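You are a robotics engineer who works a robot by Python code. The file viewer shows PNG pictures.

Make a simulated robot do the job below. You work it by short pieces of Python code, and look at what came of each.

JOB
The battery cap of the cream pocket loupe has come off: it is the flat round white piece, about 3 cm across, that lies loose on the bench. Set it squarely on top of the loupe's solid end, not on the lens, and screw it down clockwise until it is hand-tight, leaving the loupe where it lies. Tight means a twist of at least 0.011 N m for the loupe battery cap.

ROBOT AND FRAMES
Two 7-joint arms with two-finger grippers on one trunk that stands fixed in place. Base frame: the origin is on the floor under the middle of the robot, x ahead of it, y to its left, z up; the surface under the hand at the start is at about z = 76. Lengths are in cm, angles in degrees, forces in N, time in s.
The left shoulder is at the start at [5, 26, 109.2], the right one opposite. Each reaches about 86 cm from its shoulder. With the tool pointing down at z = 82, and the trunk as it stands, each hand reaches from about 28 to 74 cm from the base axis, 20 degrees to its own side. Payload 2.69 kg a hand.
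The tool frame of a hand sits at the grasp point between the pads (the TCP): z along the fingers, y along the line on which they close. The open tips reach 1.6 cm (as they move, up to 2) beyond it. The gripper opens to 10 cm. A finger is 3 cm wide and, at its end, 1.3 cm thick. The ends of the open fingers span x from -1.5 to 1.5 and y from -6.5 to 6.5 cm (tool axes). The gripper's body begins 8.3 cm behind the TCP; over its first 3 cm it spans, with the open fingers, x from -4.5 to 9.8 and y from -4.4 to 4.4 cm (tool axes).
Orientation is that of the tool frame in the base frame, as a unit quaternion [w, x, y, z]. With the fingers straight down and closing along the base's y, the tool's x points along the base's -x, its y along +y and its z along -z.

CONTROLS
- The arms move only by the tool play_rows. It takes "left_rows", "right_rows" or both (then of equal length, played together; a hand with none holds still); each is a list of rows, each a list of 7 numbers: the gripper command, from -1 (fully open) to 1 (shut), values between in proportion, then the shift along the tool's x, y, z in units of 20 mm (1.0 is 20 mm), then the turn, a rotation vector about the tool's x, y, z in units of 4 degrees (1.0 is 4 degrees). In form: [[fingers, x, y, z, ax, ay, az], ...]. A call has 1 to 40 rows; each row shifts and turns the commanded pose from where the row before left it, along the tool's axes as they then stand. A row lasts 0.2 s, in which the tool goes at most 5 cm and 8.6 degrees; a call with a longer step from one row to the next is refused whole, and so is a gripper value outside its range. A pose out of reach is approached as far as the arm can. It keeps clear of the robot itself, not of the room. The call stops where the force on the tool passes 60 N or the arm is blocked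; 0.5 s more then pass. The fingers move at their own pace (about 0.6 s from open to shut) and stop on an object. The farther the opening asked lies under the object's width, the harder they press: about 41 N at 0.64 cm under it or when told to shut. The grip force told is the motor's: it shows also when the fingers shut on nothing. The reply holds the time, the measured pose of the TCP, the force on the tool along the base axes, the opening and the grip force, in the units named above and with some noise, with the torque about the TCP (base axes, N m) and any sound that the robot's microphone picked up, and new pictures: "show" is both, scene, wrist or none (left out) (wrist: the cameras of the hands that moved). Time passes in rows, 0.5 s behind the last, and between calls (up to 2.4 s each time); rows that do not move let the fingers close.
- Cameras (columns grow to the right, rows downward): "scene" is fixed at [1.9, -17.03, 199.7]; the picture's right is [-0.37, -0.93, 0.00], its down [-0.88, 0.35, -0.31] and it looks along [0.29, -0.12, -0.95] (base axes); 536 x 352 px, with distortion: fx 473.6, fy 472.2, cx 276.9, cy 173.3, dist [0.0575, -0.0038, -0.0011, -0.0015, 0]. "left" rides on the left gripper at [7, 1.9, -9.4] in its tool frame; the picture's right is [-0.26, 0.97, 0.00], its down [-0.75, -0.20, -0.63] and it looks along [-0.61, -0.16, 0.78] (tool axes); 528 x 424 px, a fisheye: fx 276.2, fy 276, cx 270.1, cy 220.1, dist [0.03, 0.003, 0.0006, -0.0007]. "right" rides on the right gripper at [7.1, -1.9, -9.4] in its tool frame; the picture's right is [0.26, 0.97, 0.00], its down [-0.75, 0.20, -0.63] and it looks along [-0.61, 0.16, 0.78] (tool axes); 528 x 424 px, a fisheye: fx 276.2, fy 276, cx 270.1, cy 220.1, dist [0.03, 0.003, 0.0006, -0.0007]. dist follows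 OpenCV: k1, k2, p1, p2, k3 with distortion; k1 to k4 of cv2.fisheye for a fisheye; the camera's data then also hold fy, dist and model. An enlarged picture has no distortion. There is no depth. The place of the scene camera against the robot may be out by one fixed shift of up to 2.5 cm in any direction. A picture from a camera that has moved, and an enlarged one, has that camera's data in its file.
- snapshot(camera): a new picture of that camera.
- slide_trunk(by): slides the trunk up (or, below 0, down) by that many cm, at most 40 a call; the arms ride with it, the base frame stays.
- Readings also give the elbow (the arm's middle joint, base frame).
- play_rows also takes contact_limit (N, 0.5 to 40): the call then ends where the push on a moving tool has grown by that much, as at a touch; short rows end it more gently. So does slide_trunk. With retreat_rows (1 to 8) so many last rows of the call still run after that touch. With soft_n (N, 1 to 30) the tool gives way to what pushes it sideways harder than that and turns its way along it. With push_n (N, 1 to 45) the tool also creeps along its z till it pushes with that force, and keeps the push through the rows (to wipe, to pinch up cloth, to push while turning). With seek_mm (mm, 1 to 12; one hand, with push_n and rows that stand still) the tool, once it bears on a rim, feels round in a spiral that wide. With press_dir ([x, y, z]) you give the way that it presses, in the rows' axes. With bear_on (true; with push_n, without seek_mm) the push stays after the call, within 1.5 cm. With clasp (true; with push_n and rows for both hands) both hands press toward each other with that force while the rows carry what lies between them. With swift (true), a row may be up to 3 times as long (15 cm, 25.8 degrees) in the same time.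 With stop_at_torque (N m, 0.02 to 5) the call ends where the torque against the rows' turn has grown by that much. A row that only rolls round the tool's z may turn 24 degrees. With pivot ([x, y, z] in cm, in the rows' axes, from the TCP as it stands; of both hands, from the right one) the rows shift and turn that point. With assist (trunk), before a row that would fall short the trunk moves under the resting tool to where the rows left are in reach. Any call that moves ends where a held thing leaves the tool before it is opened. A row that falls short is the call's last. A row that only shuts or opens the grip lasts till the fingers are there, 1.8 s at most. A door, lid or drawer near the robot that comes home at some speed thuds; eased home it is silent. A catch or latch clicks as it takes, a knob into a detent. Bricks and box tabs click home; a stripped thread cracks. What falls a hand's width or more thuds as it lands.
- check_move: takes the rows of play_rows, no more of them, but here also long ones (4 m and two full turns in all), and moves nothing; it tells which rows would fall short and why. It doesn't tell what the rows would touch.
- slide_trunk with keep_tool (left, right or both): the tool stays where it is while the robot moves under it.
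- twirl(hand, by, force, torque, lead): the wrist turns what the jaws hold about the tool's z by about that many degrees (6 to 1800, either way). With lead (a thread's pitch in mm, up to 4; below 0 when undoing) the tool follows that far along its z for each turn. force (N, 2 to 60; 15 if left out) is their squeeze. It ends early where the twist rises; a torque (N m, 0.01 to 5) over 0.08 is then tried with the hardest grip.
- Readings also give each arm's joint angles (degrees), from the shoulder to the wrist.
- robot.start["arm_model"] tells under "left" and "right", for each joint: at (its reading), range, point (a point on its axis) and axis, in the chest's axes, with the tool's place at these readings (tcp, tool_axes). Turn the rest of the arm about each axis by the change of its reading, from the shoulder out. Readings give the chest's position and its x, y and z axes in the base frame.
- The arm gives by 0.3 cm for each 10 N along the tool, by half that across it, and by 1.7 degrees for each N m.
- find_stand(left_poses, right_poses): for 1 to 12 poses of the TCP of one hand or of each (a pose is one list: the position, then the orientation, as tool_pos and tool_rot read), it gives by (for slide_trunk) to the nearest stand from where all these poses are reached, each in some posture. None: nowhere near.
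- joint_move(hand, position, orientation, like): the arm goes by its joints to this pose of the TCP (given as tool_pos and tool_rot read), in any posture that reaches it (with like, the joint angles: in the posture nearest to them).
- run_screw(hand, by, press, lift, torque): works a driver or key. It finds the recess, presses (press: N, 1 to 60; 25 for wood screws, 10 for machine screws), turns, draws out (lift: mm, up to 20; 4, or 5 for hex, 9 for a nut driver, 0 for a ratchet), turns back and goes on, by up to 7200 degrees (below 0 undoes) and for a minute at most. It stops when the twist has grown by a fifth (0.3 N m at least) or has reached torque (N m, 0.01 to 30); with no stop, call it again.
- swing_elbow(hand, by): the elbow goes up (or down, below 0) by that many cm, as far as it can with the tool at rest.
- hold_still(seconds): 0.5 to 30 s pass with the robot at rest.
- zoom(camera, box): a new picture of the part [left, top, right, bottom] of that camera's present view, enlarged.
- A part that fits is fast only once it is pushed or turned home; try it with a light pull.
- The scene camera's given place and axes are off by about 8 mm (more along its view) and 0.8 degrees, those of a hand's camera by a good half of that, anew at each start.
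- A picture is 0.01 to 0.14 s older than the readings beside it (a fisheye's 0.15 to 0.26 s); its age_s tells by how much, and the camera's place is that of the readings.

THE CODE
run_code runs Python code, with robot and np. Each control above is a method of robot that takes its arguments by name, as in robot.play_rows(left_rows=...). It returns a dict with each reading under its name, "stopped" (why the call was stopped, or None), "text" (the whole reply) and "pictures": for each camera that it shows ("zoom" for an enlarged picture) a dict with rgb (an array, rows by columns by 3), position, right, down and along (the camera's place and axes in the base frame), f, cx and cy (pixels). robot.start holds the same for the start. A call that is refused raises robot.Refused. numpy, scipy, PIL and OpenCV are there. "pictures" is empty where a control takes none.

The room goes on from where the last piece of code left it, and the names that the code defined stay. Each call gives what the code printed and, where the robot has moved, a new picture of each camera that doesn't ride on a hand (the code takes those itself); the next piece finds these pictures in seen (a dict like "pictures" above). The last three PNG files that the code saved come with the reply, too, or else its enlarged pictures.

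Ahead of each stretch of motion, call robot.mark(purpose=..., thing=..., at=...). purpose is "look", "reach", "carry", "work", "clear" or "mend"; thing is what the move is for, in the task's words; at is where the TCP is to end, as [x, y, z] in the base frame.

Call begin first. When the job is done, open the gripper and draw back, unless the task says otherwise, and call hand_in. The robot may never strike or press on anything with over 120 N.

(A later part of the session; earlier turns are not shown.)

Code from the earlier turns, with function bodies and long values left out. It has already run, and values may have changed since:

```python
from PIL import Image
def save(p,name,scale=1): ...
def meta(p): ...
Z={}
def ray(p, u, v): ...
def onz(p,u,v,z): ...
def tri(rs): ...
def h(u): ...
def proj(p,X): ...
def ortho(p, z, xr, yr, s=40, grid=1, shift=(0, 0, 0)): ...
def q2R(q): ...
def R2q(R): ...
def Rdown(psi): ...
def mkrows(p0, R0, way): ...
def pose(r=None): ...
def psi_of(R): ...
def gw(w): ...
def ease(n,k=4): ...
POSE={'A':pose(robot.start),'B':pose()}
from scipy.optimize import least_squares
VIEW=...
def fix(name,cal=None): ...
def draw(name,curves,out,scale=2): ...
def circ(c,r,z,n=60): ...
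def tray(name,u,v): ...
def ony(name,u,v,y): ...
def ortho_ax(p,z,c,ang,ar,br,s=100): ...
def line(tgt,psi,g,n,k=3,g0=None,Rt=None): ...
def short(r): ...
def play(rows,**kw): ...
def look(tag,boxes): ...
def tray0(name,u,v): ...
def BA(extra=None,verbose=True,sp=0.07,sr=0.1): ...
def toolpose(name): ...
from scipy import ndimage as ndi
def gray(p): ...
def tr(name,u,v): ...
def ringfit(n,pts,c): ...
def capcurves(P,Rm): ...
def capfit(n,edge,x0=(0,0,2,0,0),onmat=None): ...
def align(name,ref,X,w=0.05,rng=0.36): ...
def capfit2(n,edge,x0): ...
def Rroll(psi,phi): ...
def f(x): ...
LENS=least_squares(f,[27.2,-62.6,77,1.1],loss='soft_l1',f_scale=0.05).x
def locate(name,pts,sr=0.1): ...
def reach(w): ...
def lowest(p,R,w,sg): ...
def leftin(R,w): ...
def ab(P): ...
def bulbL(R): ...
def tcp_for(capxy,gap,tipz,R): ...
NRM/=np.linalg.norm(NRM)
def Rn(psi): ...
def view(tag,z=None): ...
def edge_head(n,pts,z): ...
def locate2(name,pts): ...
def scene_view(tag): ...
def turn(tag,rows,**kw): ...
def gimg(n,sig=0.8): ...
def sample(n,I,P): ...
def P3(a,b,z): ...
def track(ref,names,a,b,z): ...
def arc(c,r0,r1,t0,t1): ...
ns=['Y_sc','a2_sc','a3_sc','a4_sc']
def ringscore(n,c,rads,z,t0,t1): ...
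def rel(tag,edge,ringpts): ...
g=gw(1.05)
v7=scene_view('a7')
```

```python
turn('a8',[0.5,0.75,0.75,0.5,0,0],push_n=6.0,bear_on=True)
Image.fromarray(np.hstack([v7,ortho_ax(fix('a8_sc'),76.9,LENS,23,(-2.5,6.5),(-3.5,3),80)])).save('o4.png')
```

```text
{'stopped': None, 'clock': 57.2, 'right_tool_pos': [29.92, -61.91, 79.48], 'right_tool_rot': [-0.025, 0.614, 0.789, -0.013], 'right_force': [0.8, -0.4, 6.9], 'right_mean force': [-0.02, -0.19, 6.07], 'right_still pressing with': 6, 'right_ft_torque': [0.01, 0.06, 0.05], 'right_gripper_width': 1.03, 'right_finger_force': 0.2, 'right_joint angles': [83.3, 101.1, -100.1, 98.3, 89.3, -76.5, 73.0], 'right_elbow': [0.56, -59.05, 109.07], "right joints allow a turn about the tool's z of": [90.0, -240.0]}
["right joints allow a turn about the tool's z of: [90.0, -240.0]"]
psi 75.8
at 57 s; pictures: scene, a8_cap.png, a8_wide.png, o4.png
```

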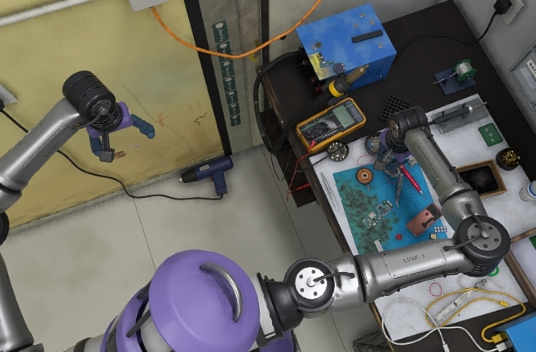

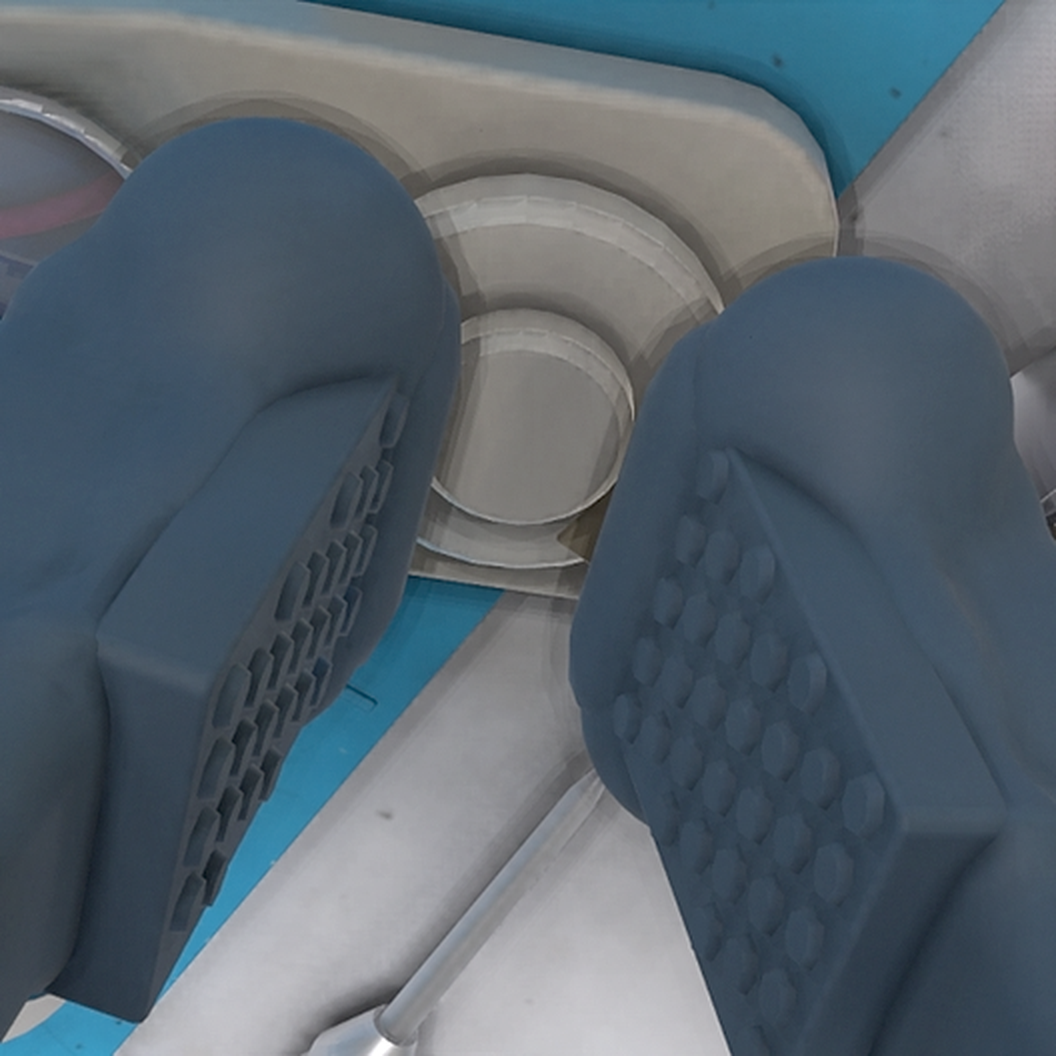

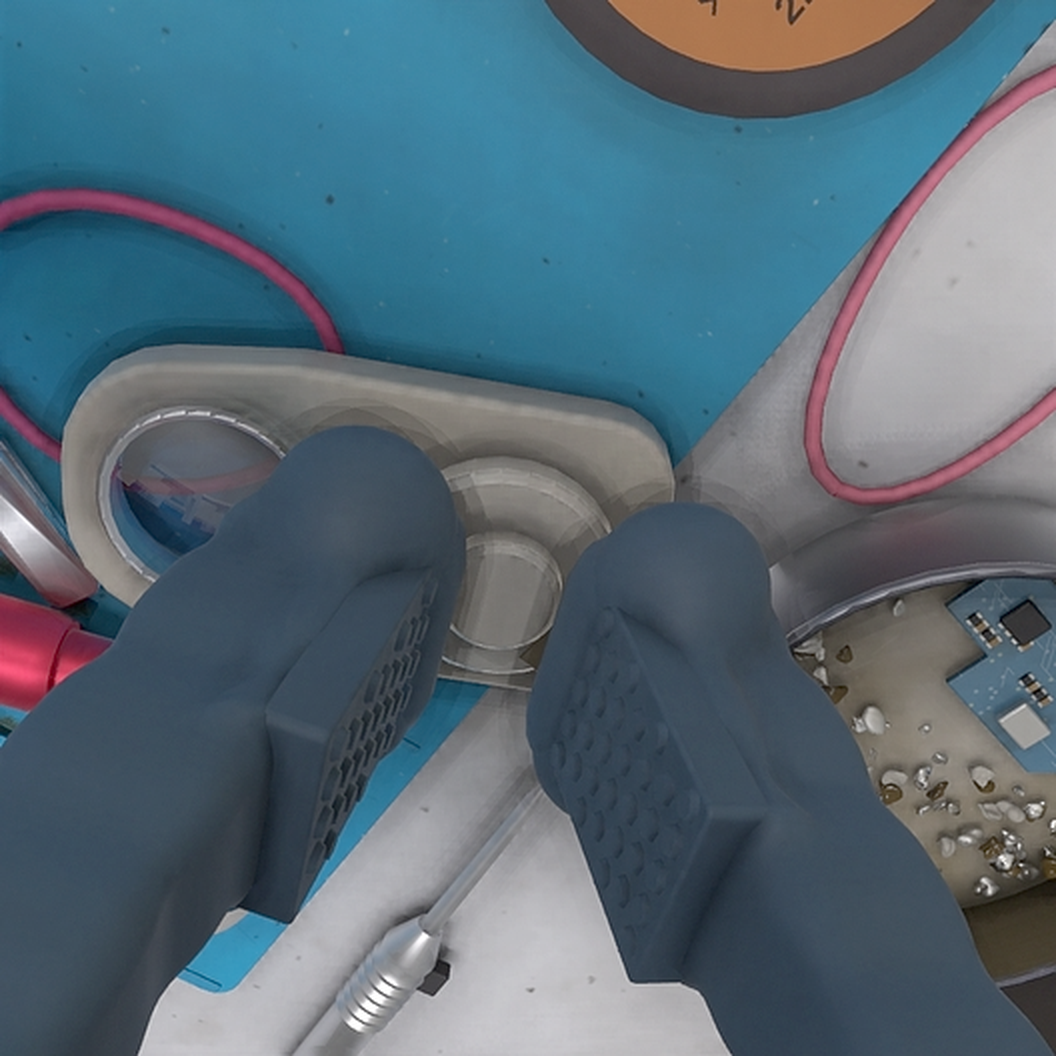

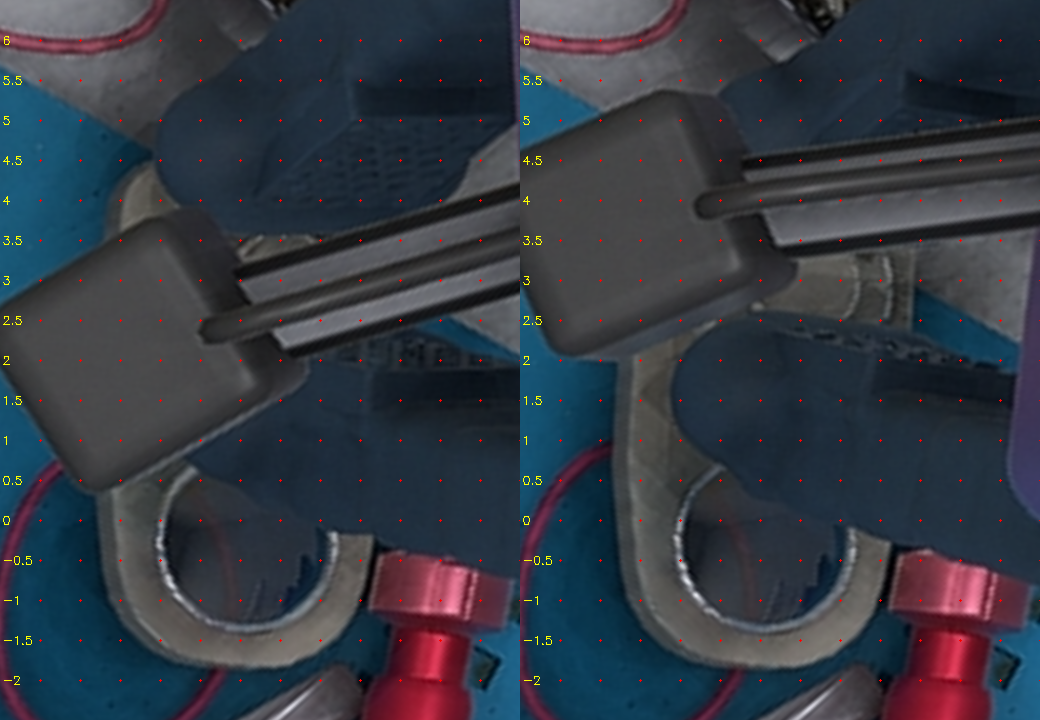

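```python
p0,R0=pose()
robot.mark(purpose='clear',thing='loupe battery cap',at=[float(v) for v in (p0+14*NRM).round(1)])
dz=[0.4,0.9,1.5,2.1,2.5,2.5,2.0,1.4,0.7];ws=[1.05,1.4,2.2,3.5,5.5,7.5,9,10,10]
r=play([[gw(w_),0,0,-d_/2,0,0,0] for d_,w_ in zip(dz,ws)]+[[-1,0,0,0,0,0,0]])
POSE['end']=pose()
sn=robot.snapshot(camera='right')['pictures']['right'];Z['end']=sn;VIEW['end']='end'
u,v=proj(fix('end'),[29,-62,77])[0]
Z['end_z']=robot.zoom(camera='right',box=[int(u-50),max(0,int(v-50)),int(u+50),int(v+50)])['pictures']['zoom'];VIEW['end_z']='end';save(Z['end_z'],'end_z.png',2)
Z['end_sc']=robot.zoom(camera='scene',box=[325,140,425,206])['pictures']['zoom'];VIEW['end_sc']='S'
Image.fromarray(np.vstack([np.asarray(Z[n]['rgb']).astype(np.uint8) for n in ('z1','end_sc')])).resize((938,1228),Image.LANCZOS).save('cmp.png')
```

```text
{'stopped': None, 'clock': 59.4, 'right_tool_pos': [30.96, -62.11, 93.22], 'right_tool_rot': [-0.026, 0.614, 0.789, -0.013], 'right_force': [-0.3, 0.3, 0.0], 'right_ft_torque': [0.0, 0.03, -0.04], 'right_gripper_width': 10.01, 'right_finger_force': 0.0, 'right_joint angles': [88.3, 101.6, -80.6, 98.6, 92.0, -100.8, 73.1], 'right_elbow': [0.09, -58.97, 109.39], "right joints allow a turn about the tool's z of": [90.0, -240.0]}
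["right joints allow a turn about the tool's z of: [90.0, -240.0]"]
at 59 s; pictures: scene, end_z.png, cmp.png
```

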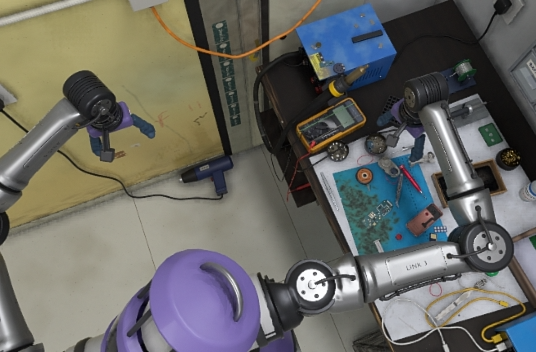

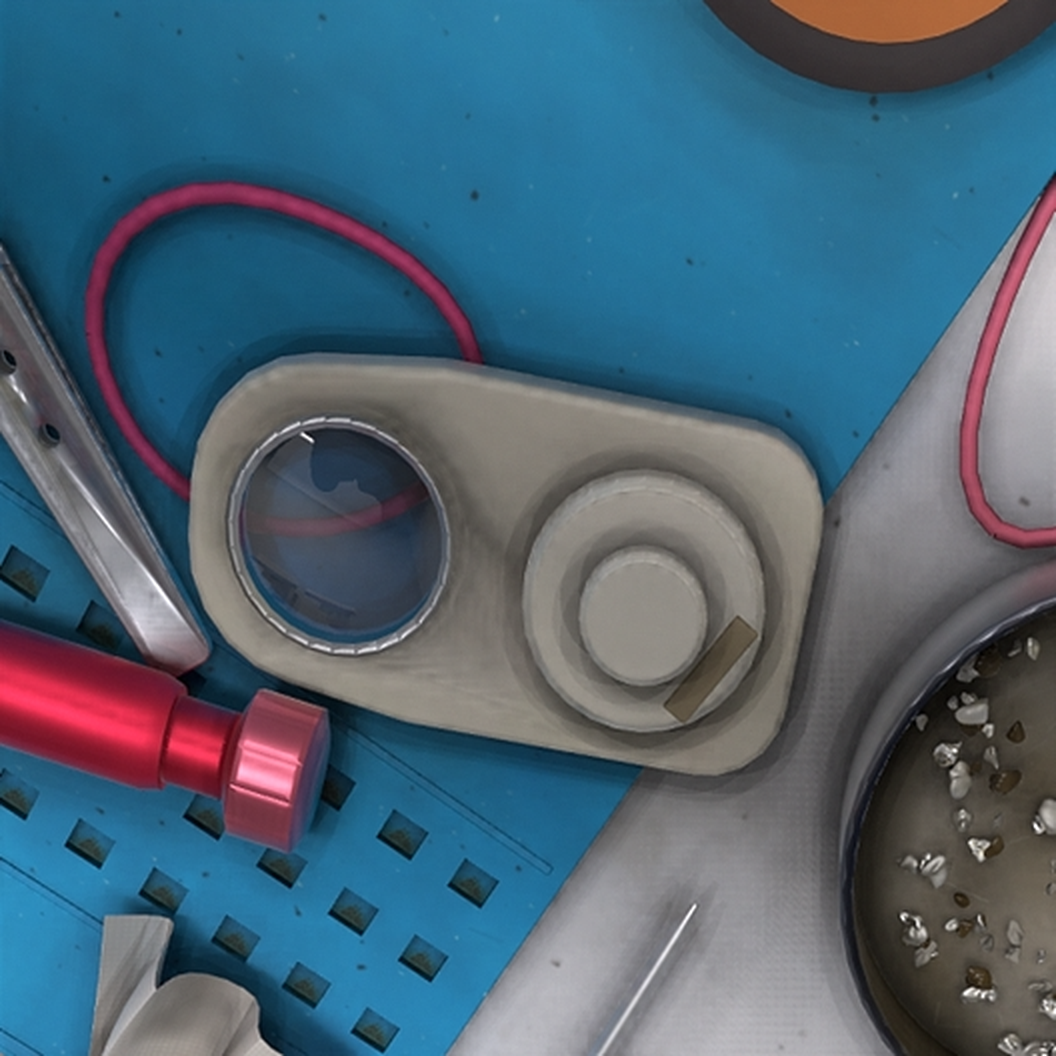

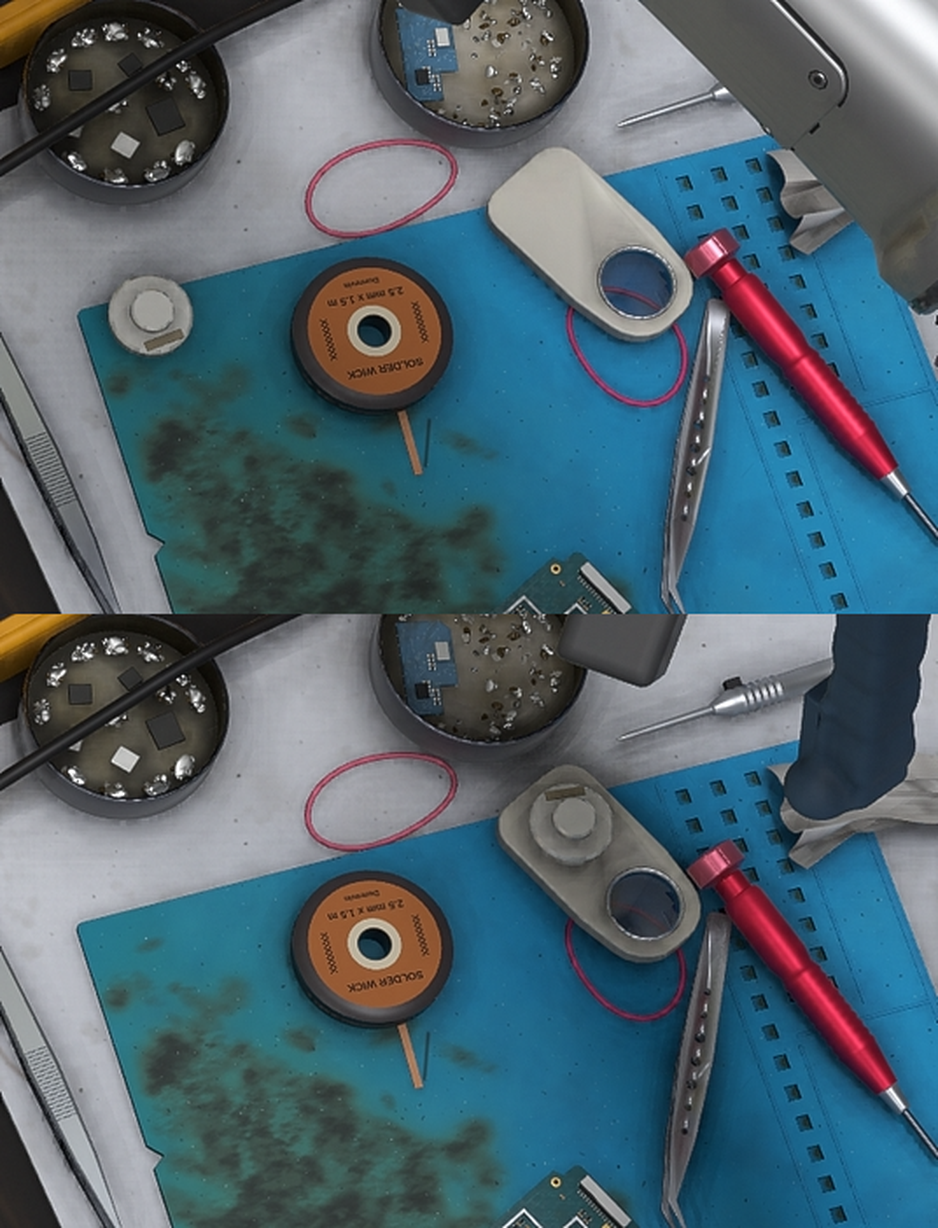

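Request:
hand_in()

```text
Handed in.
```

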